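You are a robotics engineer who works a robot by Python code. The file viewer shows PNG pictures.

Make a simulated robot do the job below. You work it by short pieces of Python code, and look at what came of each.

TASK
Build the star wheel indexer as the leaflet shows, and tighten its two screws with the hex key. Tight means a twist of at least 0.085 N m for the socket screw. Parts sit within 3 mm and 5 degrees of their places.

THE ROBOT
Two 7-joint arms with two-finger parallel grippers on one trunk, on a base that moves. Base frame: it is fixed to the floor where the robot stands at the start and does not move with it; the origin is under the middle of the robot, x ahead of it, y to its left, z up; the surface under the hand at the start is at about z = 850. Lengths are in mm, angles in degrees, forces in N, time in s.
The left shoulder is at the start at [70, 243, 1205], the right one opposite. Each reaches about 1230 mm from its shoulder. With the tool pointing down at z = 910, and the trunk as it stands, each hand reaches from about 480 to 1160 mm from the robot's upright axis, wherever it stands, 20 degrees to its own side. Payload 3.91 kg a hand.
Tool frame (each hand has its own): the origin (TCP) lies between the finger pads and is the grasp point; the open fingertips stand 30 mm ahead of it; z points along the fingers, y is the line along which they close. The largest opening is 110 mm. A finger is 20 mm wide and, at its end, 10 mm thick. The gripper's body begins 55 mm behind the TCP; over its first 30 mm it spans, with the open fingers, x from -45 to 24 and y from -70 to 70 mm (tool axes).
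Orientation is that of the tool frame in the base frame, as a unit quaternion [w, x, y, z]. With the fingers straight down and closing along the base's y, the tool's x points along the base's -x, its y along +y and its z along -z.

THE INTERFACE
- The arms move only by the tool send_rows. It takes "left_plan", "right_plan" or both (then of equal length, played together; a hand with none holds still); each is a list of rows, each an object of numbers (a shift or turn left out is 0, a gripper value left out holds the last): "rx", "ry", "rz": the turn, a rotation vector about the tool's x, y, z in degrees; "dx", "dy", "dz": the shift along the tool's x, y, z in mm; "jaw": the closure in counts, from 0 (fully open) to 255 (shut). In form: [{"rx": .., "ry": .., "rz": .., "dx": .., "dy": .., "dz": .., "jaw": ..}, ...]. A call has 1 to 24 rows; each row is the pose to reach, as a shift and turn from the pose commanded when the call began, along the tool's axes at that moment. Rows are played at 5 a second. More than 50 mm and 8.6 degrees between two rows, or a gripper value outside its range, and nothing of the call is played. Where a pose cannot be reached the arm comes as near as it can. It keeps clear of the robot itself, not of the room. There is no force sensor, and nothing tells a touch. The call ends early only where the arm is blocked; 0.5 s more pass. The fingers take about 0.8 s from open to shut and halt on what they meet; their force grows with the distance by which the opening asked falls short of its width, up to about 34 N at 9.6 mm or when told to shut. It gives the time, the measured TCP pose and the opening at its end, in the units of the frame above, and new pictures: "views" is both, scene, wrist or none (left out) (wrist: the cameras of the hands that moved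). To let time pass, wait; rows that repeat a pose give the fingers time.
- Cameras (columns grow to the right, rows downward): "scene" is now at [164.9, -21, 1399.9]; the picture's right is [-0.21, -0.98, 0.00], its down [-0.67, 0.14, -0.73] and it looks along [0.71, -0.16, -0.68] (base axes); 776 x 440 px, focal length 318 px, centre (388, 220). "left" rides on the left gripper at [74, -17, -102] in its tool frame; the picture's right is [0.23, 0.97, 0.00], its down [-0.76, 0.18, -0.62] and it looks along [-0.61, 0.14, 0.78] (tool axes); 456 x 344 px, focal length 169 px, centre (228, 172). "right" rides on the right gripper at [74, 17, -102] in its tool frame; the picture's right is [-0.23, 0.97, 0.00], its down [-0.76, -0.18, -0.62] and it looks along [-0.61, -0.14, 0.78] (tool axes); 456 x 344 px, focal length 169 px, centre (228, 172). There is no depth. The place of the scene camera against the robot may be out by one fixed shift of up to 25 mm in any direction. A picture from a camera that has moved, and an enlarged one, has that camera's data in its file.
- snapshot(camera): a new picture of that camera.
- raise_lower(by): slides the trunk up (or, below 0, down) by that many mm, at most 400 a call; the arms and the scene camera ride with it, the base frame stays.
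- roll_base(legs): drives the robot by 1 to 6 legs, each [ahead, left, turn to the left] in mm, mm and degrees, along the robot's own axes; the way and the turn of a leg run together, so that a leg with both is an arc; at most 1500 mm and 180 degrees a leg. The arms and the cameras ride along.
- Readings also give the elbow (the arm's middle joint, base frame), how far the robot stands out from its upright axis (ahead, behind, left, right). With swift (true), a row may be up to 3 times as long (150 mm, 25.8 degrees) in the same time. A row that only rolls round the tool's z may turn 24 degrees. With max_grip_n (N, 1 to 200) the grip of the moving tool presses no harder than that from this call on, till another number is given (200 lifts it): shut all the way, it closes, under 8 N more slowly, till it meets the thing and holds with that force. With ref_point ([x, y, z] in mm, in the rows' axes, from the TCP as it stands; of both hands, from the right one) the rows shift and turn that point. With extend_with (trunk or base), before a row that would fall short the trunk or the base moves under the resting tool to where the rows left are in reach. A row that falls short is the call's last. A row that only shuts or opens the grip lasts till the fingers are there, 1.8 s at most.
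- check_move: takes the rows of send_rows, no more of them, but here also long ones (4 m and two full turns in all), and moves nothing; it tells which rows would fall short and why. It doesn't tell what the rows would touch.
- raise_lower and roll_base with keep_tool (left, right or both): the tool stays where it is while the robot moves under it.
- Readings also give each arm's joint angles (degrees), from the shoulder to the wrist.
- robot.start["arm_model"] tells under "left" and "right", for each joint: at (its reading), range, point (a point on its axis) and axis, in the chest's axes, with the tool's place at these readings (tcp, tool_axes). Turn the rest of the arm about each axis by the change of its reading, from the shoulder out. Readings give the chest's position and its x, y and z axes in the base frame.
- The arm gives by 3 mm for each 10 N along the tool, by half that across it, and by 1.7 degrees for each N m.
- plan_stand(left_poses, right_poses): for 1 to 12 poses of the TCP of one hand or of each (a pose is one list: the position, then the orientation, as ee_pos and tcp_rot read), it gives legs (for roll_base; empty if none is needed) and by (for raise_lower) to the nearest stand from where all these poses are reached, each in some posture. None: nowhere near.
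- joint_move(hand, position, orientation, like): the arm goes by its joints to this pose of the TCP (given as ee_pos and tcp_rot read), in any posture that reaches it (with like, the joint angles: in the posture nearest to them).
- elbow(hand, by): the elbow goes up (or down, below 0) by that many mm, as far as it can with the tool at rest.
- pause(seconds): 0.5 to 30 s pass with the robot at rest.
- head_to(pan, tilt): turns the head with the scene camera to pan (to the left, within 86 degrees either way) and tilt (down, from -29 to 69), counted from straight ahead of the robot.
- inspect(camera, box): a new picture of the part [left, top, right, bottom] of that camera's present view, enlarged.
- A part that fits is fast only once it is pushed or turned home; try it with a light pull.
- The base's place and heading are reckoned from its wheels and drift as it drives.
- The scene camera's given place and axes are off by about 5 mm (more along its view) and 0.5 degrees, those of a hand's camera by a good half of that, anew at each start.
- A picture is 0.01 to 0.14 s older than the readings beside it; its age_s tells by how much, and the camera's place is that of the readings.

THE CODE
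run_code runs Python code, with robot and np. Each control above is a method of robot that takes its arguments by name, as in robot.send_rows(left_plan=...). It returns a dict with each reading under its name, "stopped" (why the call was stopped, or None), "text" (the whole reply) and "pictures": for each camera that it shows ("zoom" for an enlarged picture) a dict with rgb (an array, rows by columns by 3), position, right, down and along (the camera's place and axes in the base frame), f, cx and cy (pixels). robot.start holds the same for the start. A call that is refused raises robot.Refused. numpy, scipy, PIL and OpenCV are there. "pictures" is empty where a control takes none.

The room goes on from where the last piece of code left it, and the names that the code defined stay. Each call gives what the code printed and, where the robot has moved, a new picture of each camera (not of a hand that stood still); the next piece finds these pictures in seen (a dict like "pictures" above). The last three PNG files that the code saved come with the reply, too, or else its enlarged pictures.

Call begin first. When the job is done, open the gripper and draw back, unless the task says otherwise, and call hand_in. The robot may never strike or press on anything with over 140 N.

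Request:
begin()

```text
The code runs in /workdir/runs/start0.
t: 0.0
left_ee_pos: [704.7, 408.0, 1093.3]
left_tcp_rot: [-0.002, 0.001, 1.0, 0.0]
left_width: 110.1
left_joint angles: [59.9, 59.3, -41.5, 111.2, 82.7, -115.2, 43.7]
left_elbow: [339.2, 696.9, 1078.5]
right_ee_pos: [771.7, -274.9, 1143.2]
right_tcp_rot: [-0.001, 0.0, 1.0, -0.001]
right_width: 110.1
right_joint angles: [75.7, 46.5, -55.4, 103.4, -95.0, 115.3, -127.3]
right_elbow: [456.9, -610.6, 1127.1]
trunk travel left (down, up): [-650.0, 290.0]
robot x, y, heading: [1.7, -1.7, -0.0]
stands out: [838.0, 270.0, 795.0, 712.0]
chest position: [11.6, 0.4, 1203.5]
chest axes: [[1.0, 0.0, -0.0093], [0.0, 1.0, -0.0008], [0.0093, 0.0008, 1.0]]
head pan, tilt: [-12.3, 42.5]
at 0 s; pictures: scene, right, left
```

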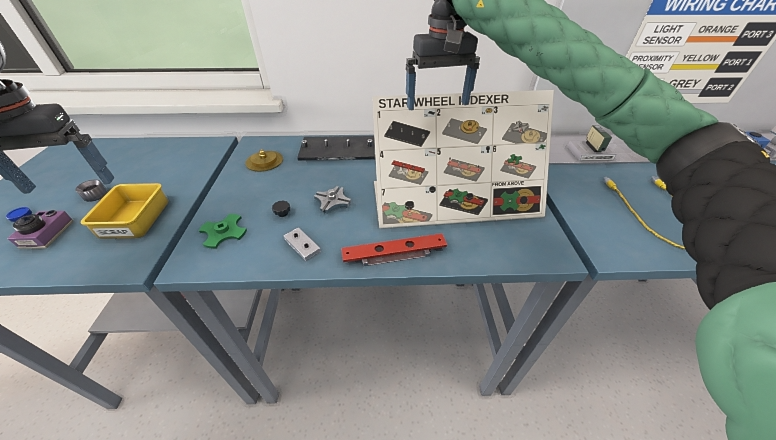

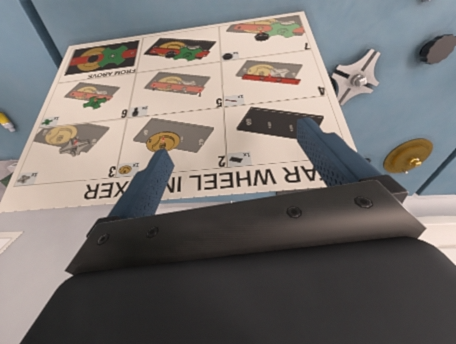

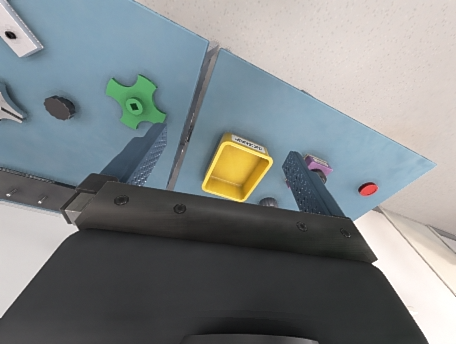

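```python
from PIL import Image
def save(img,name,s=1):
    im=Image.fromarray(img)
    if s!=1: im=im.resize((int(im.width*s),int(im.height*s)),Image.LANCZOS)
    im.save(name)
r=robot.inspect(camera='scene',box=[370,85,560,230])
print(r['text']); print(r['pictures']['zoom']['rgb'].shape)
save(r['pictures']['zoom']['rgb'],'a.png')
r=robot.inspect(camera='scene',box=[190,125,460,280])
save(r['pictures']['zoom']['rgb'],'b.png')
print(robot.start.keys())
print({k:v for k,v in robot.start['pictures']['scene'].items() if k!='rgb'})
print(robot.start['arm_model'])
```

```text
3.03 times; it has an f, cx and cy of its own
(440, 776, 3)
dict_keys(['stopped', 'text', 't', 'left_ee_pos', 'left_tcp_rot', 'left_width', 'left_joint angles', 'left_elbow', 'right_ee_pos', 'right_tcp_rot', 'right_width', 'right_joint angles', 'right_elbow', 'trunk travel left (down, up)', 'robot x, y, heading', 'stands out', 'chest position', 'chest axes', 'head pan, tilt', 'pictures', 'arm_model'])
{'position': array([ 164.9,  -21. , 1399.9]), 'right': array([-0.2124, -0.9772,  0.0028]), 'down': array([-0.6675,  0.143 , -0.7307]), 'along': array([ 0.7136, -0.1571, -0.6827]), 'f': 317.8, 'cx': 388.0, 'cy': 220.0, 'age_s': 0.039}
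{'left': {'at': [59.85, 59.34, -41.46, 111.19, 82.75, -115.17, 43.71], 'range': [[-66.0, 170.0], [-23.0, 147.0], [-147.0, 147.0], [2.0, 144.0], [-164.0, 164.0], [-115.0, 115.0], [-172.0, 172.0]], 'point': [[58.8, 154.9, 1.4], [58.8, 241.5, 1.5], [130.7, 381.1, -39.3], [330.7, 694.2, -120.7], [460.9, 619.5, -54.8], [680.5, 407.0, 93.1], [681.4, 407.0, 38.1]], 'axis': [[0.0, -1.0, -0.0008], [0.4942, -0.0007, 0.8694], [-0.4434, -0.8604, 0.2513], [0.2333, -0.3815, -0.8945], [-0.6467, 0.626, -0.4357], [-0.6909, -0.7228, -0.0131], [-0.0174, -0.0015, 0.9998]], 'slides': [False, False, False, False, False, False, False], 'tcp': [683.8, 407.2, -96.9], 'tool_axes': [[-0.9998, 0.0001, -0.0174], [0.0001, 1.0, 0.0015], [0.0174, 0.0015, -0.9998]]}, 'right': {'at': [75.73, 46.54, -55.41, 103.43, -94.98, 115.29, -127.33], 'range': [[-66.0, 170.0], [-23.0, 147.0], [-147.0, 147.0], [2.0, 144.0], [-164.0, 164.0], [-115.0, 115.0], [-172.0, 172.0]], 'point': [[58.8, -156.9, 1.2], [58.8, -243.5, 1.1], [167.2, -361.3, -25.5], [446.7, -615.0, -72.3], [563.3, -521.5, -4.9], [746.8, -277.4, 143.4], [747.8, -277.4, 88.4]], 'axis': [[0.0, -1.0, -0.0008], [-0.2375, 0.0008, -0.9714], [0.6682, -0.7257, -0.164], [-0.2048, -0.3913, 0.8972], [0.5405, 0.7189, 0.437], [-0.7951, 0.6063, -0.014], [0.0177, 0.0002, -0.9998]], 'slides': [False, False, False, False, False, False, False], 'tcp': [750.2, -277.4, -46.6], 'tool_axes': [[-0.9998, -0.0001, -0.0177], [-0.0001, 1.0, 0.0002], [0.0177, 0.0002, -0.9998]]}}
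at 0 s; pictures: a.png, b.png
```

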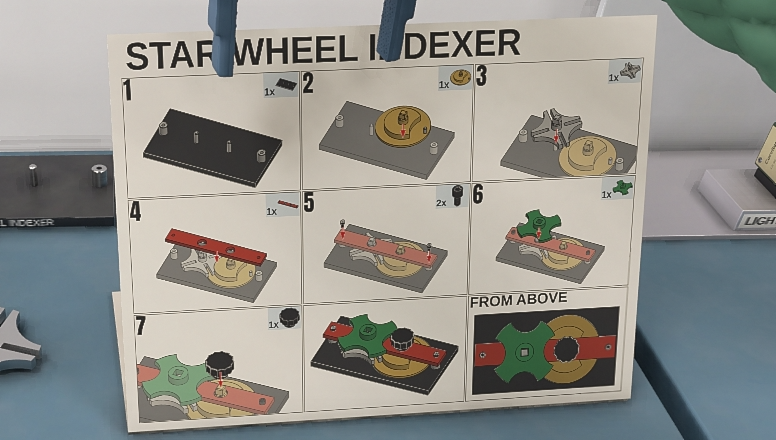

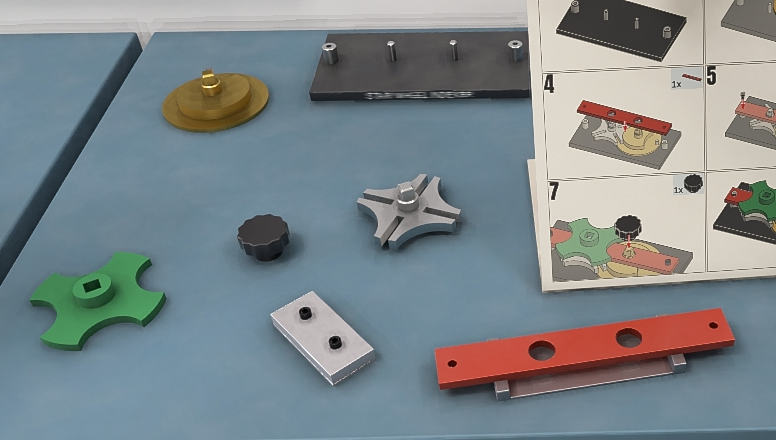

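```python
def zoom(cam,box,name):
    r=robot.inspect(camera=cam,box=box)
    z=r['pictures']['zoom']; save(z['rgb'],name); return z
z=zoom('scene',[372,100,492,168],'a.png')
z=zoom('scene',[432,100,552,168],'b.png')
z=zoom('scene',[372,160,492,228],'c.png')
```

```text
at 0 s; pictures: a.png, b.png, c.png
```

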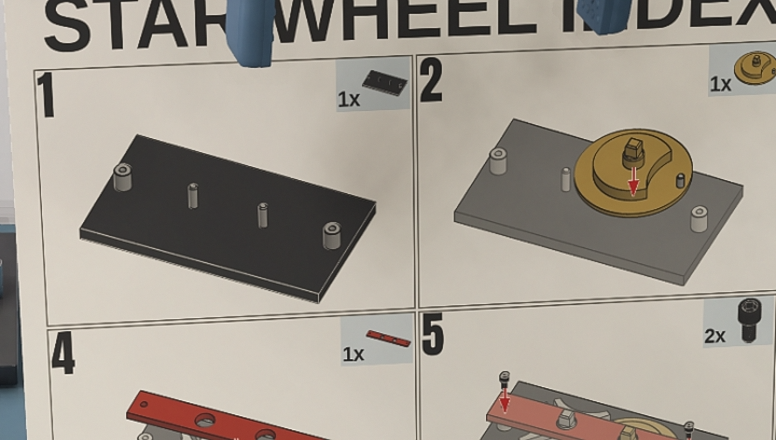

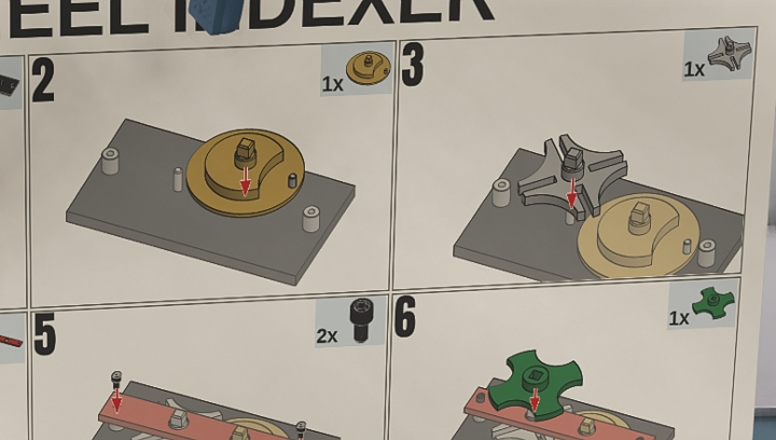

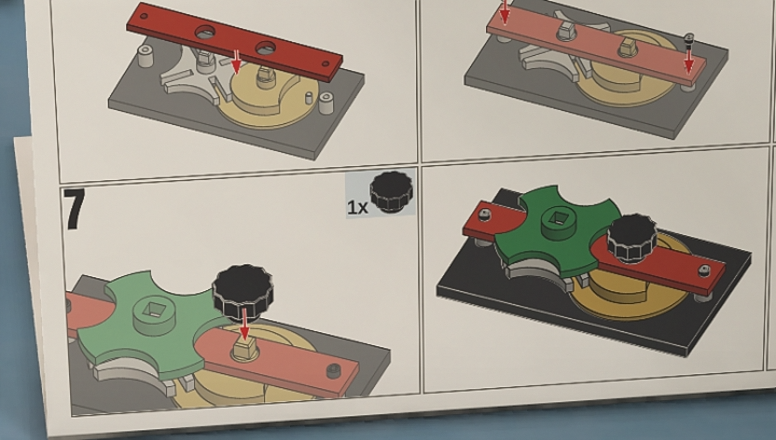

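```python
z=zoom('scene',[432,160,552,228],'a.png')
z=zoom('right',[30,10,230,160],'b.png')
z=zoom('right',[150,0,350,150],'c.png')
```

```text
at 0 s; pictures: a.png, b.png, c.png
```

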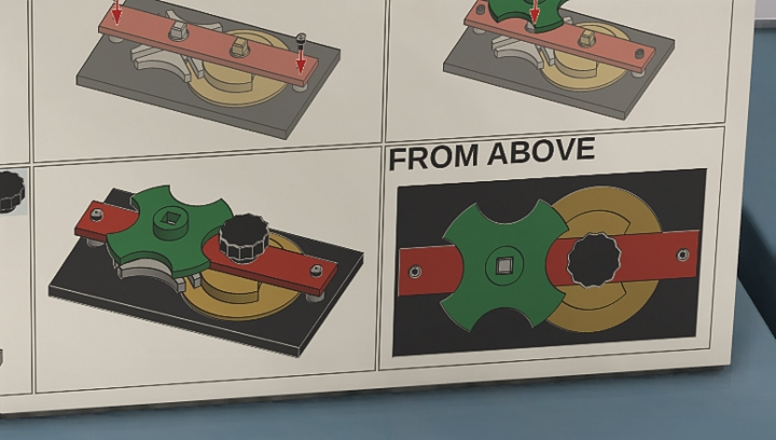

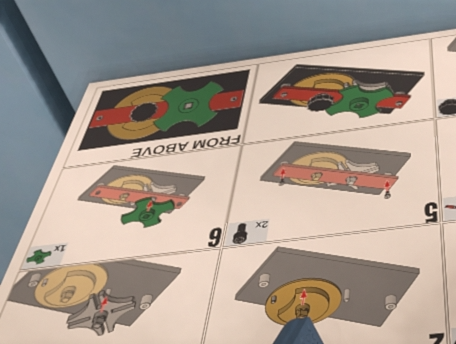

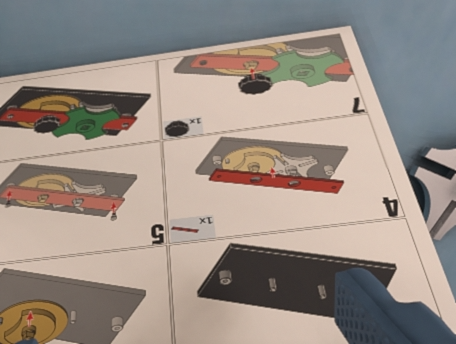

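```python
from scipy.spatial.transform import Rotation as Rot
import cv2
def ray(p,u,v):
    d=np.array(p['along'])+np.array(p['right'])*(u-p['cx'])/p['f']+np.array(p['down'])*(v-p['cy'])/p['f']
    return np.array(p['position']),d/np.linalg.norm(d)
def hit(p,u,v,z):
    o,d=ray(p,u,v); return o+d*(z-o[2])/d[2]
def proj(p,X):
    d=np.array(X)-p['position']; z=d@p['along']
    return np.stack([p['cx']+p['f']*(d@p['right'])/z,p['cy']+p['f']*(d@p['down'])/z],-1)
S=robot.start['pictures']['scene']
for n,(u,v,z) in dict(driver=(263,158,860),plate_fl=(298,160,850),plate_bl=(304,138,860),star=(332,199,860),knob=(281,207,870),green=(222,231,860),block=(301,243,865),barL=(343,253,870),barR=(446,240,870),leafL=(379,228,850),leafR=(546,216,850),tblFL=(155,284,850),tblFR=(587,274,850),tblBL=(243,137,850),scrap=(124,210,880)).items():
    print(n,hit(S,u,v,z).round())
z=zoom('scene',[540,110,720,260],'a.png')
z=zoom('scene',[0,140,200,260],'b.png')
z=zoom('scene',[330,215,460,285],'c.png')
```

```text
driver [1090.  178.  860.]
plate_fl [1072.   72.  850.]
plate_bl [1193.   49.  860.]
star [841. -16. 860.]
knob [823. 114. 870.]
green [775. 252. 860.]
block [690.  67. 865.]
barL [636. -24. 870.]
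barR [ 625. -259.  870.]
leafL [ 716. -120.  850.]
leafR [ 669. -548.  850.]
tblFL [651. 368. 850.]
tblFR [ 484. -530.  850.]
tblBL [1263.  259.  850.]
scrap [880. 490. 880.]
at 0 s; pictures: a.png, b.png, c.png
```

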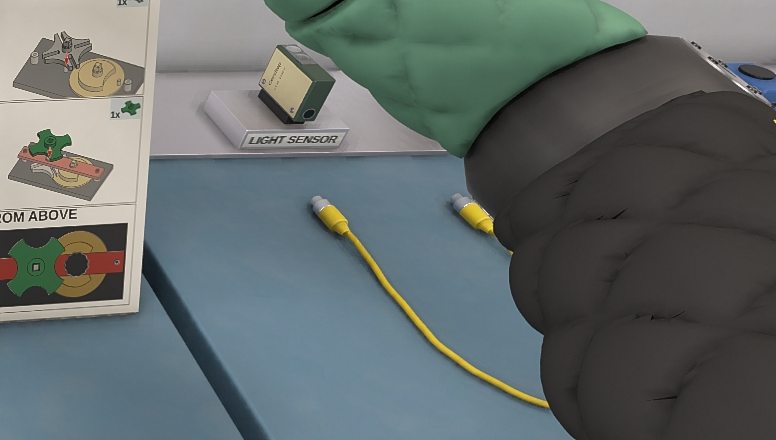

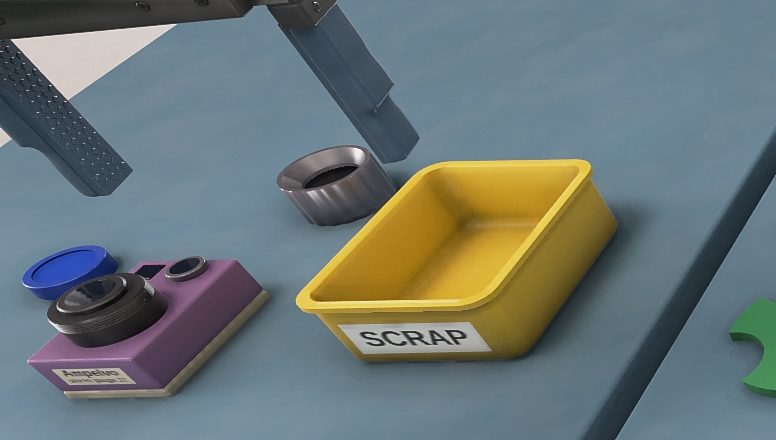

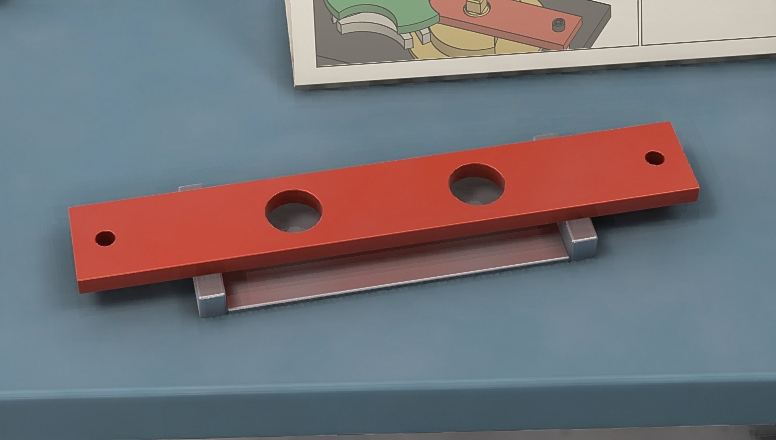

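```python
r=robot.raise_lower(by=250)
print(r['text'])
r=robot.snapshot(camera='scene'); S2=r['pictures']['scene']
print({k:v for k,v in S2.items() if k!='rgb'})
```

```text
t: 3.6
left_ee_pos: [703.5, 409.1, 1342.2]
left_tcp_rot: [-0.003, 0.001, 1.0, 0.0]
left_width: 110.1
left_joint angles: [59.5, 59.4, -41.1, 111.4, 82.8, -115.3, 43.8]
left_elbow: [340.2, 697.6, 1330.8]
right_ee_pos: [773.0, -276.0, 1393.7]
right_tcp_rot: [-0.001, 0.0, 1.0, -0.001]
right_width: 110.1
right_joint angles: [75.6, 46.6, -55.3, 103.6, -94.9, 115.4, -127.2]
right_elbow: [455.5, -613.5, 1376.6]
trunk travel left (down, up): [-900.0, 40.0]
robot x, y, heading: [1.7, -1.7, -0.0]
stands out: [839.0, 270.0, 796.0, 712.0]
chest position: [14.2, 1.7, 1454.2]
chest axes: [[1.0, 0.0, -0.0095], [0.0, 1.0, -0.0009], [0.0095, 0.0009, 1.0]]
head pan, tilt: [-12.3, 42.5]
{'position': array([ 167.5,  -20.7, 1649.6]), 'right': array([-0.2124, -0.9772,  0.0029]), 'down': array([-0.6677,  0.143 , -0.7306]), 'along': array([ 0.7135, -0.1571, -0.6828]), 'f': 317.8, 'cx': 388.0, 'cy': 220.0, 'age_s': 0.025}
at 4 s; pictures: scene, right, left
```

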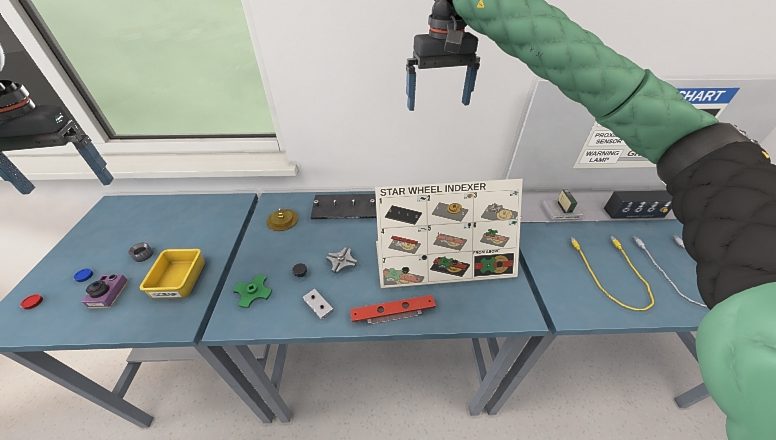

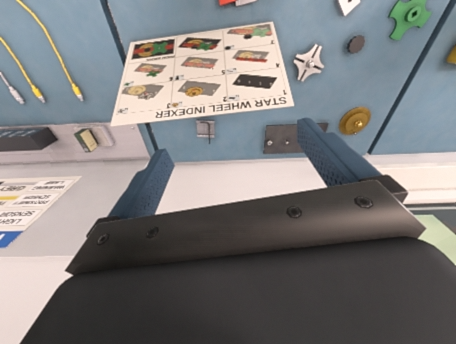

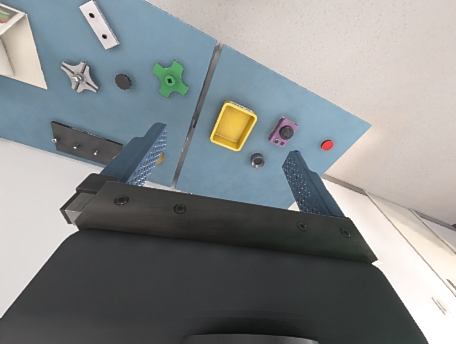

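```python
R2=seen['right']; L2=seen['left']
z=zoom('right',[170,100,246,157],'a.png')
z=zoom('left',[0,0,140,105],'b.png')
def tri(obs):
    A=np.zeros((3,3)); b=np.zeros(3); rs=[]
    for p,u,v in obs:
        o,d=ray(p,u,v); M=np.eye(3)-np.outer(d,d); A+=M; b+=M@o; rs.append((o,M))
    X=np.linalg.solve(A,b)
    return X,[round(float(np.linalg.norm(M@(X-o))),2) for o,M in rs]
print(tri([(S2,374,187),(R2,294,106),(S,373,96)]))
print(tri([(S2,523,179),(R2,111,125),(S,553,91)]))
print(tri([(S2,381,287),(R2,273,22),(S,379,228)]))
print(hit(R2,205,130,870))
```

```text
(array([ 849.2136687 , -138.46655543, 1122.04354205]), [7.58, 9.38, 1.84])
(array([ 793.85427612, -545.45569683, 1127.54091369]), [3.11, 6.95, 6.23])
(array([ 700.04474874, -121.86993743,  867.72914445]), [6.46, 9.46, 5.32])
[ 957.37483835 -412.41348382  870.        ]
at 4 s; pictures: a.png, b.png
```

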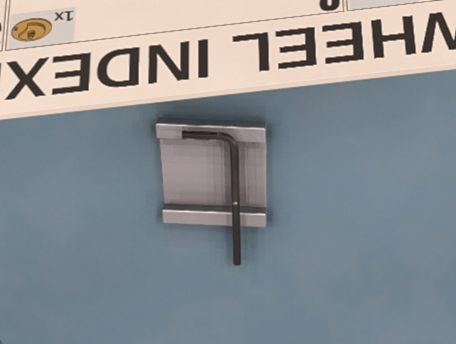

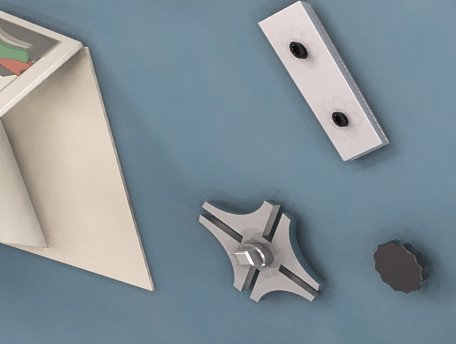

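```python
r=robot.head_to(pan=0,tilt=69)
print(r['text'])
```

```text
t: 4.9
left_ee_pos: [703.5, 408.7, 1342.7]
left_tcp_rot: [-0.002, 0.001, 1.0, 0.0]
left_width: 110.1
left_joint angles: [59.5, 59.4, -41.1, 111.5, 82.9, -115.3, 43.8]
left_elbow: [338.5, 695.7, 1328.6]
right_ee_pos: [772.9, -275.0, 1393.2]
right_tcp_rot: [-0.001, 0.0, 1.0, -0.001]
right_width: 110.1
right_joint angles: [75.7, 46.6, -55.3, 103.7, -94.9, 115.4, -127.2]
right_elbow: [455.5, -613.5, 1376.6]
trunk travel left (down, up): [-900.0, 40.0]
robot x, y, heading: [1.7, -1.7, -0.0]
stands out: [838.0, 270.0, 796.0, 712.0]
chest position: [14.0, 1.6, 1454.2]
chest axes: [[1.0, 0.0, -0.0093], [0.0, 1.0, -0.0009], [0.0093, 0.0009, 1.0]]
head pan, tilt: [0.1, 68.7]
at 5 s; pictures: scene
```

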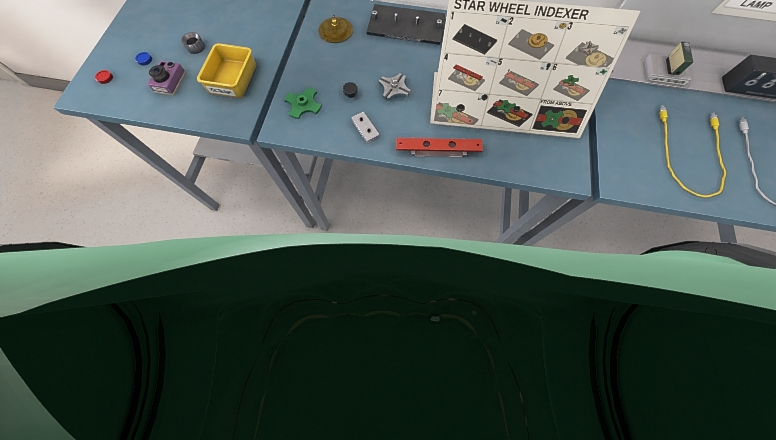

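```python
ST={}
def upd(r):
    for k,v in r.items():
        if k not in('pictures',): ST[k]=v
    return r
upd(r)
def q2R(q): return Rot.from_quat([q[1],q[2],q[3],q[0]]).as_matrix()
def R2q(R):
    q=Rot.from_matrix(R).as_quat(); return [float(q[3]),float(q[0]),float(q[1]),float(q[2])]
def pose(h): return np.array(ST[h+'_ee_pos'],float),q2R(ST[h+'_tcp_rot'])
def Rz(a): return Rot.from_euler('z',a,degrees=True).as_matrix()
def Ry(a): return Rot.from_euler('y',a,degrees=True).as_matrix()
def Rx(a): return Rot.from_euler('x',a,degrees=True).as_matrix()
D0=np.diag([-1.,1,-1])
def down(yaw=0): return Rz(yaw)@D0
def row(d,rv,jaw=None):
    o=dict(dx=float(d[0]),dy=float(d[1]),dz=float(d[2]),rx=float(rv[0]),ry=float(rv[1]),rz=float(rv[2]))
    if jaw is not None: o['jaw']=float(jaw)
    return o
def brief(h):
    p,R=pose(h); e=Rot.from_matrix(R@D0.T).as_euler('xyz',degrees=True)
    return f"{h} t={ST['t']} p={p.round(1)} rpy={e.round(2)} w={ST[h+'_width']} q={ST[h+'_joint angles']} el={ST[h+'_elbow']}"
def send(h,rows,**k):
    r=upd(robot.send_rows(**{h+'_plan':rows},**k))
    if r['stopped']: print('STOPPED:',r['stopped']); print(r['text'][:400])
    return r
def rel(h,d=(0,0,0),rv=(0,0,0),step=35,astep=7,jaw=None,**k):
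    # shift d and turn rv in tool axes
    d=np.array(d,float); rv=np.array(rv,float)
    n=max(1,int(np.ceil(max(np.linalg.norm(d)/step,np.linalg.norm(rv)/astep))))
    done=0; Rc=np.eye(3)
    while done<n:
        m=min(24,n-done)
        rows=[row(Rc.T@(d*(i+1)/n),rv*(i+1)/n,jaw) for i in range(m)]
        r=send(h,rows,**k)
        if r['stopped']: return r
        Rc=Rc@Rot.from_rotvec(rv*m/n,degrees=True).as_matrix(); done+=m
    return r
def goto(h,p=None,R=None,**k):
    p0,R0=pose(h)
    if p is None: p=p0
    if R is None: R=R0
    return rel(h,R0.T@(np.array(p,float)-p0),Rot.from_matrix(R0.T@R).as_rotvec(degrees=True),**k)
def shift(h,d,**k):
    p0,R0=pose(h); return rel(h,R0.T@np.array(d,float),**k)
def chk(h,poses):
    p0,R0=pose(h)
    rows=[row(R0.T@(np.array(p,float)-p0),Rot.from_matrix(R0.T@R).as_rotvec(degrees=True)) for p,R in poses]
    r=robot.check_move(**{h+'_plan':rows}); print(r['text']); return r
def snap(cam):
    return robot.snapshot(camera=cam)['pictures'][cam]
r=upd(robot.head_to(pan=-10,tilt=48))
chk('left',[(pose('left')[0],down(-70)),(pose('left')[0],down(-150))])
r=rel('left',rv=(0,0,150),astep=20)
print(brief('left'))
```

```text
every row is in reach
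left t=8.8 p=[ 703.2  406.1 1343.6] rpy=[   0.      0.   -149.98] w=110.1 q=[72.8, 64.6, -58.9, 111.7, 88.4, -106.7, -105.0] el=[324.5, 717.2, 1396.8]
at 9 s; pictures: scene, left
```

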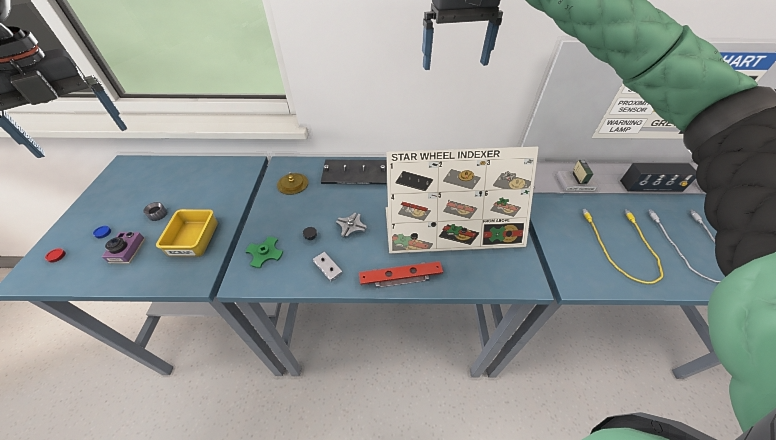

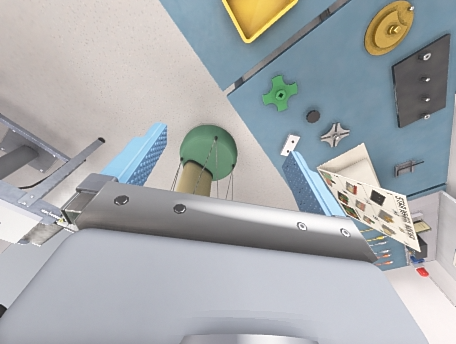

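```python
L3=seen['left']
z=zoom('left',[150,110,270,200],'a.png')
z=zoom('left',[340,0,456,135],'b.png')
z=zoom('left',[310,120,440,260],'c.png')
for uv in [(207,124),(180,150),(237,150)]: print(hit(L3,*uv,50))
```

```text
[208.76730879 190.40517655  50.        ]
[-171.10314086  215.43744236   50.        ]
[ 202.54121152 -181.84459709   50.        ]
at 9 s; pictures: a.png, b.png, c.png
```

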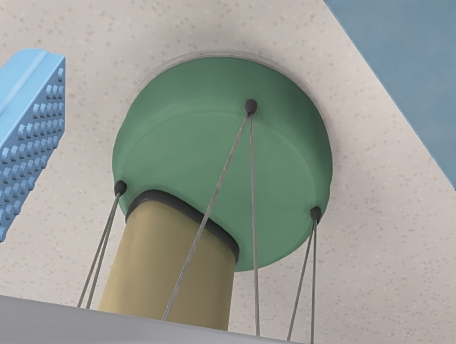

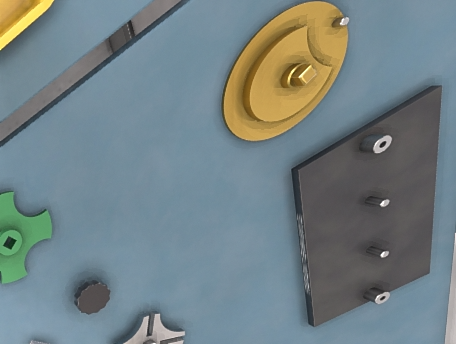

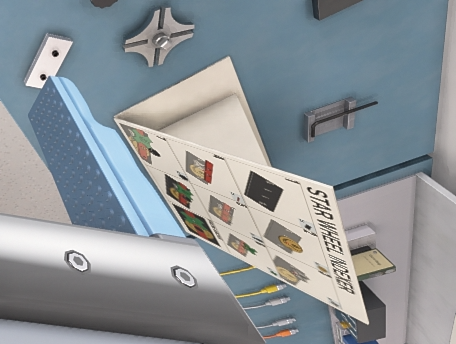

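```python
r=rel('left',rv=(0,0,-150),astep=20)
r=upd(robot.roll_base(legs=[[0,0,-10.5],[220,150,0]]))
print(r['text'])
r=upd(robot.head_to(pan=0,tilt=50))
```

```text
t: 14.7
left_ee_pos: [1006.9, 375.3, 1345.7]
left_tcp_rot: [-0.001, 0.092, 0.996, -0.001]
left_width: 110.1
left_joint angles: [71.0, 64.3, -57.1, 111.8, 88.0, -107.2, 44.8]
left_elbow: [695.4, 752.7, 1396.7]
right_ee_pos: [947.0, -308.7, 1393.2]
right_tcp_rot: [-0.002, 0.093, 0.996, 0.0]
right_width: 110.1
right_joint angles: [75.3, 46.8, -55.4, 103.9, -95.1, 115.1, -127.2]
right_elbow: [572.6, -584.9, 1379.5]
trunk travel left (down, up): [-904.0, 36.0]
robot x, y, heading: [240.2, 103.2, -10.7]
stands out: [837.0, 270.0, 812.0, 714.0]
chest position: [254.9, 105.2, 1458.9]
chest axes: [[0.9826, -0.1857, -0.0091], [0.1857, 0.9826, -0.0004], [0.009, -0.0013, 1.0]]
head pan, tilt: [-10.1, 48.0]
at 16 s; pictures: scene, right, left
```

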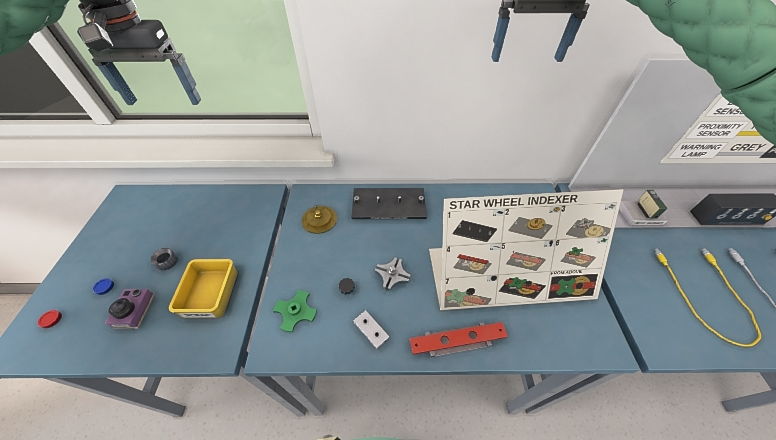

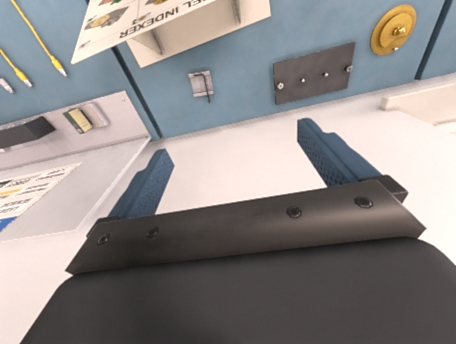

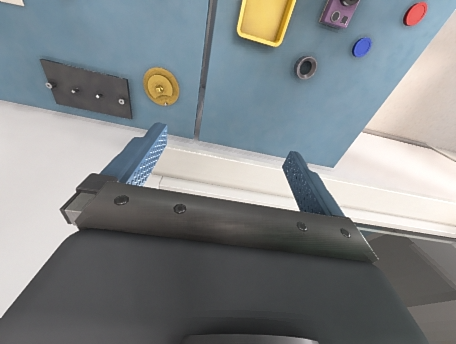

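```python
S3=seen['scene']; R3=seen['right']; L3=seen['left']
zs1=zoom('scene',[298,172,428,246],'a.png')
zs2=zoom('scene',[270,250,420,355],'b.png')
zr1=zoom('right',[268,35,362,106],'c.png')
```

```text
at 16 s; pictures: a.png, b.png, c.png
```

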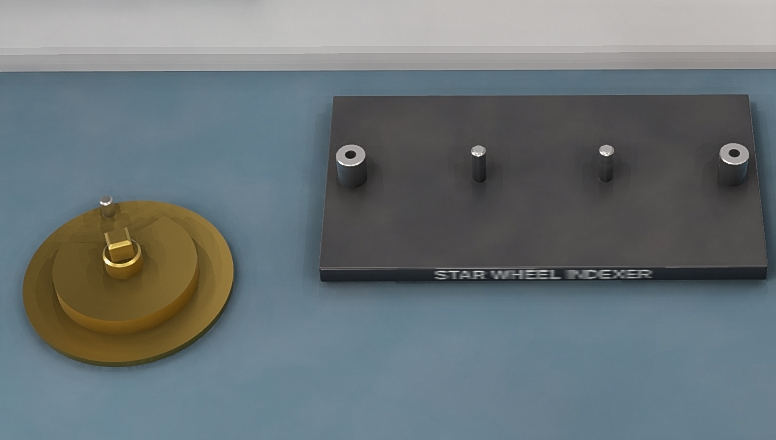

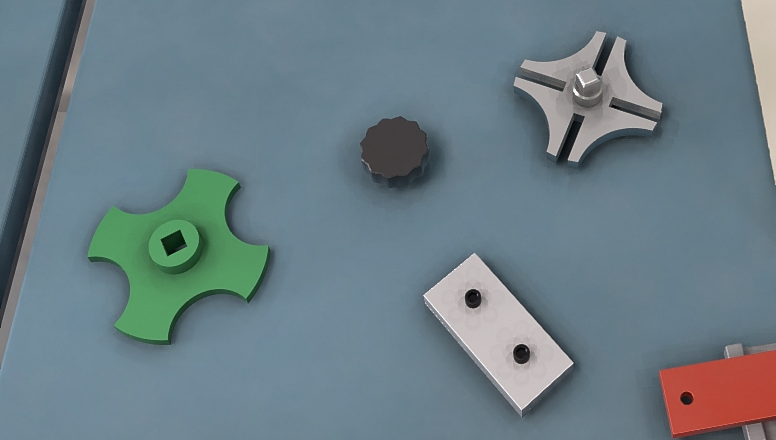

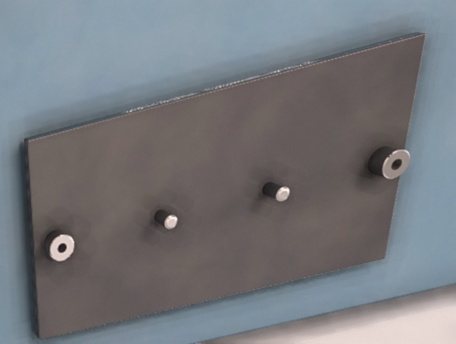

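```python
YT=-10.5
RT=Rz(YT)
def T(u,v,z): return RT@np.array([u,v,z],float)
def toT(p): return RT.T@np.array(p,float)
for n,a,b in [('postL',(350.5,154.5),(397,163.5)),('pinL',(478.5,149),(283,193.5)),('pinR',(606,149.5),(171,221)),('postR',(734.5,153),(62,247.5)),('cFL',(319,267),(425,34)),('cFR',(767,266),(28,140)),('cBL',(333,96),(384,259)),('cBR',(750,94),(38,338))]:
    X,e=tri([(zs1,*a),(zr1,*b)]); print(n,X.round(1),toT(X).round(1),e)
print(toT(hit(zs1,400,70,850)),toT(hit(zs1,400,47,850)),toT(hit(zs1,400,60,850)))
print(toT(pose('left')[0]),toT(pose('right')[0]),toT(ST['chest position']))
chk('left',[(T(1000,300,1200),down(YT)),(T(1060,150,1020),down(YT))])
```

```text
postL [1102.6   40.1  893.4] [1076.8  240.3  893.4] [8.69, 8.69]
pinL [1089.8  -28.6  897.7] [1076.8  170.5  897.7] [9.03, 9.03]
pinR [1076.9  -96.5  898.1] [1076.4  101.4  898.1] [9.18, 9.18]
postR [1063.9 -164.8  896.5] [1076.1   31.8  896.5] [8.96, 8.96]
cFL [1042.8   65.2  874.4] [1013.5  254.2  874.4] [8.97, 8.97]
cFR [ 998.3 -167.3  878.7] [1012.    17.5  878.7] [8.94, 8.94]
cBL [1170.    43.3  871.7] [1142.6  255.8  871.7] [9.02, 9.02]
cBR [1122.5 -191.   878.5] [1138.5   16.7  878.5] [9.58, 9.58]
[1195.43513065  227.34706273  850.        ] [1215.30489042  228.19498066  850.        ] [1204.01998928  227.71341118  850.        ]
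[ 921.93754208  553.68121559 1343.8       ] [ 988.69495911 -130.81516663 1393.5       ] [ 231.16933028  148.71755356 1459.4       ]
every row is in reach
at 16 s; pictures: scene
```

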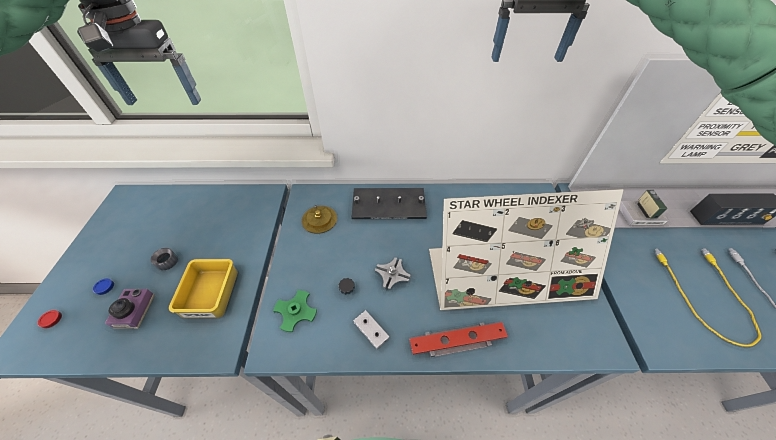

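```python
r=goto('left',T(1000,300,1200),down(YT))
r=goto('left',T(1060,150,1030),down(YT))
print(brief('left'))
```

```text
left t=20.6 p=[1071.6  -44.9 1030.4] rpy=[  0.1    0.12 -10.55] w=110.1 q=[62.5, 21.8, -73.5, 83.1, 63.7, -91.6, 57.2] el=[837.9, 411.9, 1229.2]
at 21 s; pictures: scene, right, left
```

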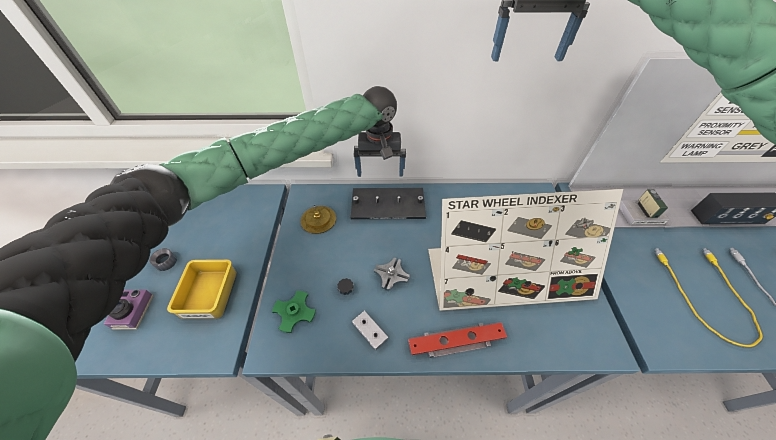

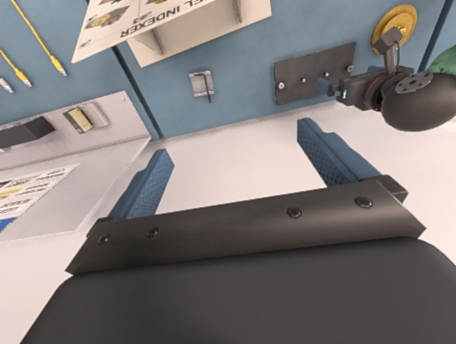

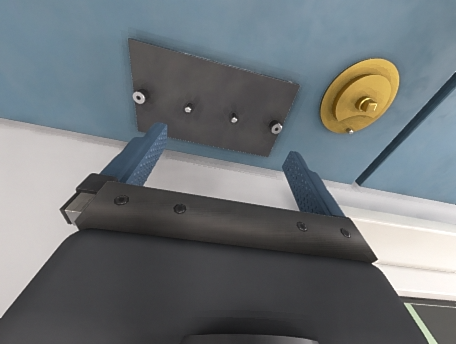

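```python
SZ={'left':(456,344),'right':(456,344),'scene':(776,440)}
def look(cam,X,mag=6,p=None):
    if p is None: p=snap(cam)
    u,v=proj(p,X); W,H=SZ[cam]; w=W/mag/2; h=H/mag/2
    u=min(max(u,w),W-w); v=min(max(v,h),H-h)
    box=[int(round(u-w)),int(round(v-h)),int(round(u-w))+int(round(2*w)),int(round(v-h))+int(round(2*h))]
    box[2]=min(box[2],W); box[3]=min(box[3],H)
    z=robot.inspect(camera=cam,box=box)['pictures']['zoom']; z['cam']=cam; z['box']=box
    return z
def mosaic(ims,name,cols=2,s=1):
    ims=[i['rgb'] if isinstance(i,dict) else i for i in ims]
    h=max(i.shape[0] for i in ims); w=max(i.shape[1] for i in ims)
    rows=(len(ims)+cols-1)//cols
    M=np.zeros((rows*h,cols*w,3),np.uint8)
    for k,i in enumerate(ims): M[k//cols*h:k//cols*h+i.shape[0],k%cols*w:k%cols*w+i.shape[1]]=i
    save(M,name,s)
p=snap('left')
F={n:hit(p,*uv,888) for n,uv in dict(postR=(139,97),pinR=(188,109),pinL=(234,119),postL=(277,128)).items()}
for n in F: print(n,toT(F[n]).round(1))
zs=[look('left',F[n],p=p) for n in F]
mosaic(zs,'a.png')
print({k:v for k,v in p.items() if k!='rgb'}); print({k:v for k,v in zs[0].items() if k!='rgb'})
P,R=pose('left'); print(R.T@(p['position']-P),R.T@p['right'],R.T@p['down'],R.T@p['along'])
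for pp,hh,rr in [(robot.start['pictures']['left'],'left',robot.start),(robot.start['pictures']['right'],'right',robot.start)]:
    P=np.array(rr[hh+'_ee_pos']);R=q2R(rr[hh+'_tcp_rot']); print(R.T@(pp['position']-P),R.T@pp['right'],R.T@pp['down'],R.T@pp['along'])
print(ST['left_tcp_rot'],ST['left_ee_pos'])
```

```text
postR [1079.5   30.3  888. ]
pinR [1080.7   97.   888. ]
pinL [1080.1  164.7  888. ]
postL [1079.   232.7  888. ]
{'position': array([ 997.8,  -48.4, 1133.8]), 'right': array([-0.0443,  0.999 ,  0.0018]), 'down': array([0.7823, 0.0336, 0.622 ]), 'along': array([ 0.6214,  0.029 , -0.783 ]), 'f': 169.3, 'cx': 228.0, 'cy': 172.0, 'age_s': 0.036}
{'position': array([ 997.8,  -48.4, 1133.8]), 'right': array([-0.0443,  0.999 ,  0.0018]), 'down': array([0.7823, 0.0336, 0.622 ]), 'along': array([ 0.6214,  0.029 , -0.783 ]), 'f': 1015.9, 'cx': 762.0, 'cy': 625.0, 'age_s': 0.036, 'cam': 'left', 'box': [101, 68, 177, 125]}
[  72.13494995  -16.77243129 -103.27383281] [2.26544814e-01 9.73983559e-01 4.52839731e-04] [-0.76155459  0.17745538 -0.62333815] [-0.60727572  0.14092091  0.78193699]
[  73.4790671   -17.04657907 -103.10684187] [2.29047119e-01 9.73443853e-01 5.12294239e-04] [-0.7587444   0.17892034 -0.62634069] [-0.60973792  0.14321664  0.77956672]
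[  73.70368659   16.79631341 -101.78659263] [-0.22919939  0.97339939 -0.0015052 ] [-0.76005224 -0.17994776 -0.6244627 ] [-0.60806307 -0.14203693  0.78107107]
[-0.001, 0.092, 0.996, 0.001] [1071.6, -44.9, 1030.4]
at 21 s; pictures: a.png
```

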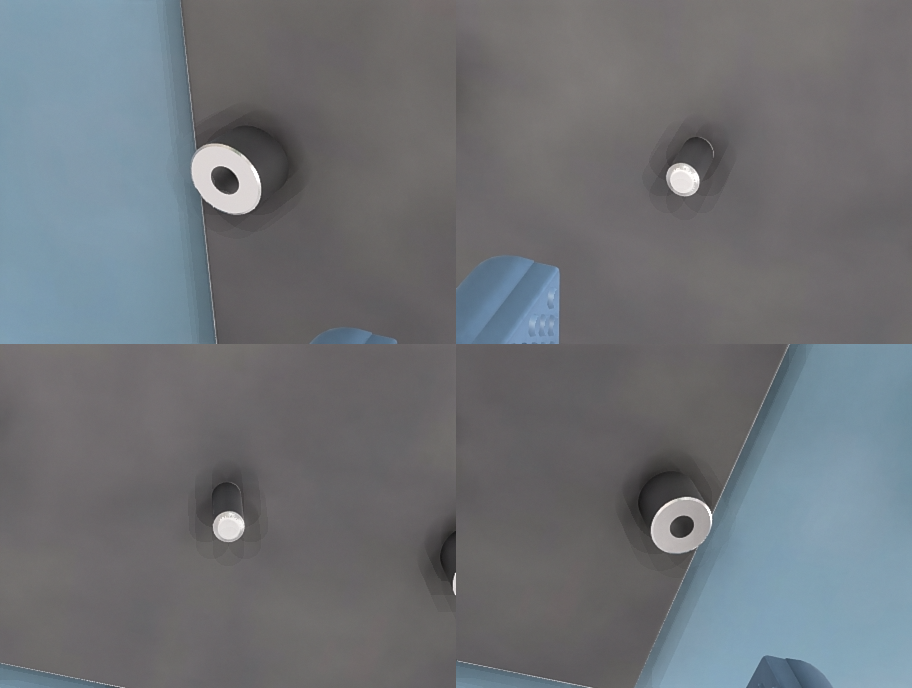

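```python
def detect(z,X,kind,rad=None):
    g=z['rgb'].astype(float).mean(2); u,v=proj(z,X)
    dist=np.linalg.norm(np.array(X)-z['position']); s=z['f']/((np.array(X)-z['position'])@z['along'])
    R=int((16 if kind=='post' else 9)*s)+4
    u0,v0=int(max(u-R,0)),int(max(v-R,0)); sub=g[v0:int(v+R),u0:int(u+R)]
    if sub.size<100: return None
    th=(np.percentile(sub,97)+np.percentile(sub,30))/2
    up=cv2.resize(sub.astype(np.float32),None,fx=4,fy=4,interpolation=cv2.INTER_LINEAR)
    b=(up>th).astype(np.uint8)
    cs,hi=cv2.findContours(b,cv2.RETR_CCOMP,cv2.CHAIN_APPROX_NONE)
    best=None
    for c,h in zip(cs,hi[0] if hi is not None else []):
        if len(c)<20: continue
        if (kind=='post')!=(h[3]>=0): continue
        (x,y),(a,bb),ang=cv2.fitEllipse(c); A=cv2.contourArea(c)
        d=max(a,bb)/4/s
        if not (4.5<d<11.5): continue
        if abs(A/(np.pi*a*bb/4)-1)>0.06: continue
        pt=np.array([u0+(x+0.5)/4,v0+(y+0.5)/4]); e=np.linalg.norm(pt-[u,v])
        if best is None or e<best[0]: best=(e,pt,d)
    return None if best is None else (best[1],best[2])
VIEWS=[]
def grab(h,names=None,keep=True):
    p=snap(h); P,R=pose(h); obs={}; ims=[]
    for n in (names or F):
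        u,v=proj(p,F[n])
        if not(8<u<448 and 8<v<336): continue
        z=look(h,F[n],p=p); d=detect(z,F[n],'post' if 'post' in n else 'pin')
        im=z['rgb'].copy()
        if d is not None:
            obs[n]=((d[0][0]-z['cx'])/z['f'],(d[0][1]-z['cy'])/z['f'],d[1]); cv2.drawMarker(im,tuple(int(x) for x in d[0]),(255,0,0),cv2.MARKER_CROSS,12,1)
        ims.append(im)
    V=dict(h=h,P=P,R=R,cam={k:v for k,v in p.items() if k!='rgb'},obs=obs,ims=ims,q=ST[h+'_joint angles'])
    if keep: VIEWS.append(V)
    print(toT(P).round(1),{n:round(o[2],1) for n,o in obs.items()})
    return V
V=grab('left')
for pos,yaw in [((1060,150,970),0),((1050,100,990),-40),((1050,130,990),-80)]:
    goto('left',T(*pos),down(YT+yaw)); print(brief('left')); grab('left')
mosaic(sum([v['ims'] for v in VIEWS],[]),'a.png',cols=4,s=0.6)
```

```text
[1061.8  151.1 1030.4] {'postR': np.float64(7.4), 'pinR': np.float64(8.4), 'pinL': np.float64(7.9), 'postL': np.float64(6.6)}
left t=21.6 p=[1068.2  -45.1  971.2] rpy=[  0.     0.   -10.55] w=110.1 q=[60.0, 20.9, -75.5, 79.9, 61.7, -87.3, 56.2] el=[832.1, 403.4, 1209.6]
[1058.5  150.3  971.2] {'postR': np.float64(7.4), 'pinR': np.float64(8.3), 'pinL': np.float64(7.8), 'postL': np.float64(6.6)}
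left t=23.3 p=[1050.5  -94.2  991.8] rpy=[ 5.000e-02 -1.000e-01 -5.082e+01] w=110.1 q=[64.0, 17.8, -80.3, 79.7, 64.9, -86.3, 20.5] el=[843.7, 374.2, 1232.3]
[1050.1   98.8  991.8] {'postR': np.float64(6.2), 'pinR': np.float64(7.7), 'pinL': np.float64(8.7), 'postL': np.float64(8.0)}
left t=25.0 p=[1055.9  -62.5  988.1] rpy=[ -0.     0.16 -90.32] w=110.1 q=[66.5, 20.9, -84.3, 81.4, 68.3, -83.7, -19.0] el=[852.6, 398.3, 1255.5]
[1049.6  131.   988.1] {'postR': np.float64(6.1), 'pinR': np.float64(7.8), 'pinL': np.float64(8.4), 'postL': np.float64(8.3)}
at 25 s; pictures: scene, left, a.png
```

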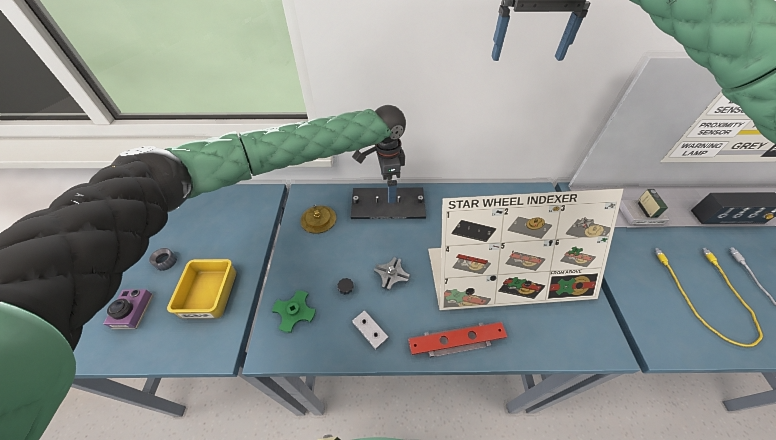

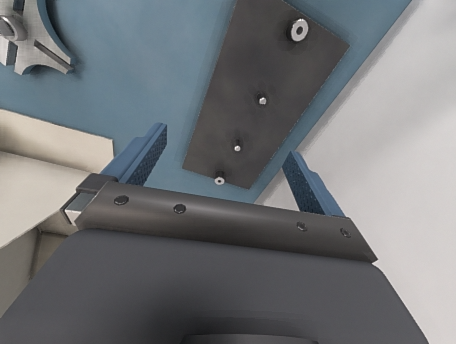

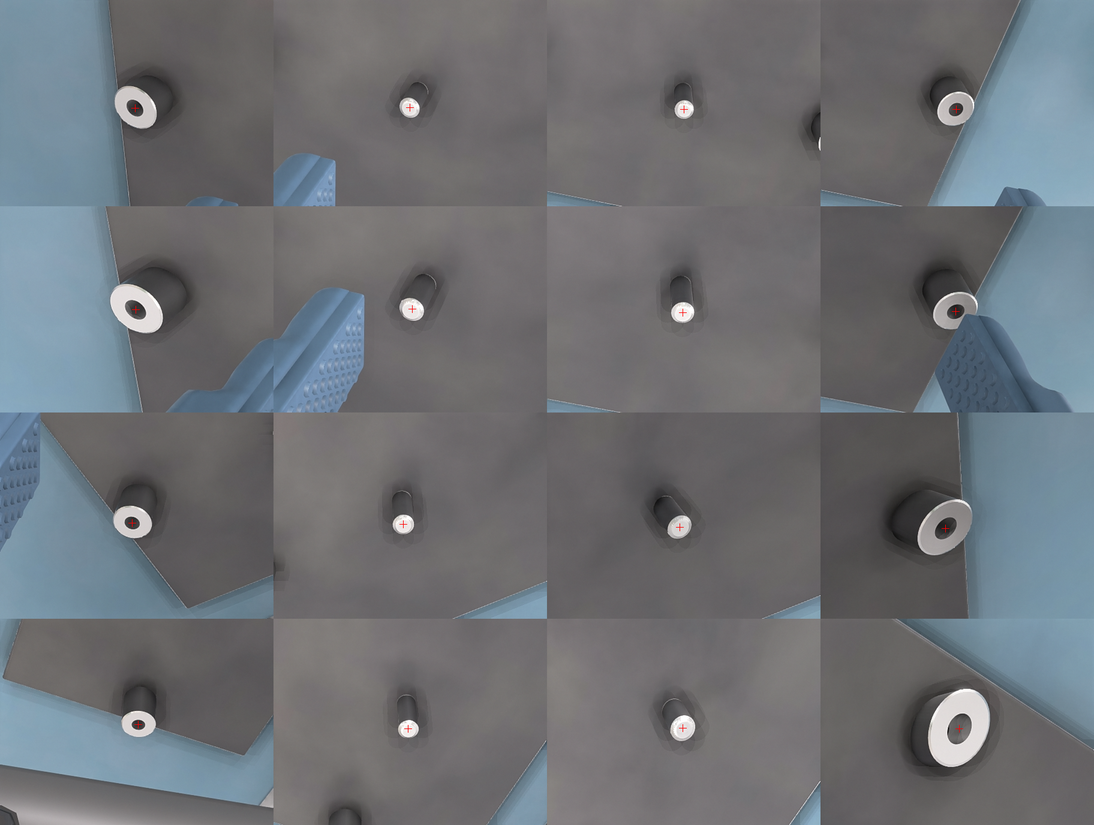

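```python
def dT(yaw=0,rx=0,ry=0): # down, yaw in table frame; tilts about table axes
    return RT@Rx(rx)@Ry(ry)@Rz(yaw)@D0
plan=[((1060,150,1000),dT(-125)),((1065,130,985),dT(-160)),((1065,170,1000),dT(-100)),((1050,150,1000),dT(-30,ry=-15)),((1020,140,980),dT(0,ry=-20)),((1060,140,990),dT(0,ry=15)),((1060,170,1000),dT(40)),((1070,130,1000),dT(85)),((1065,150,1000),dT(50,rx=-15)),((1065,130,970),dT(10,rx=-20))]
chk('left',[(T(*p),R) for p,R in plan[:5]])
for pos,R in plan:
    r=goto('left',T(*pos),R)
    if r['stopped']: break
    grab('left')
print(brief('left'))
mosaic(sum([v['ims'] for v in VIEWS[4:]],[]),'a.png',cols=6,s=0.45)
```

```text
every row is in reach
[1061.2  148.7  998.9] {'postR': np.float64(6.2), 'pinR': np.float64(7.8), 'pinL': np.float64(7.8), 'postL': np.float64(8.0)}
[1065.1  130.2  986.8] {'pinR': np.float64(7.7), 'pinL': np.float64(8.3), 'postL': np.float64(8.0)}
[1065.9  170.7  998.2] {'postR': np.float64(6.1), 'pinR': np.float64(7.7), 'pinL': np.float64(7.8), 'postL': np.float64(7.4)}
[1048.4  148.4 1000.9] {'pinR': np.float64(8.0), 'pinL': np.float64(7.9), 'postL': np.float64(7.1)}
[1020.5  140.4  979.7] {'postR': np.float64(7.3), 'pinR': np.float64(8.2), 'pinL': np.float64(7.9), 'postL': np.float64(6.6)}
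[1059.7  140.6  991. ] {'postR': np.float64(6.9), 'pinR': np.float64(8.1), 'pinL': np.float64(7.9)}
[1062.2  171.3 1000.8] {'pinR': np.float64(9.2), 'pinL': np.float64(8.0), 'postL': np.float64(6.3)}
[1067.4  129.2  998.5] {'pinR': np.float64(8.6), 'pinL': np.float64(7.8), 'postL': np.float64(6.2)}
[1064.3  149.2  998.8] {'postR': np.float64(7.6), 'pinR': np.float64(8.3), 'pinL': np.float64(7.8), 'postL': np.float64(6.3)}
[1067.1  129.8  972.2] {'postR': np.float64(6.8), 'pinR': np.float64(8.0), 'pinL': np.float64(8.0)}
left t=42.9 p=[1072.9  -66.8  972.2] rpy=[-19.61   3.24  -0.79] w=110.1 q=[51.0, 20.9, -61.4, 79.9, 65.0, -78.5, 57.7] el=[790.0, 415.3, 1147.6]
at 43 s; pictures: scene, left, a.png
```

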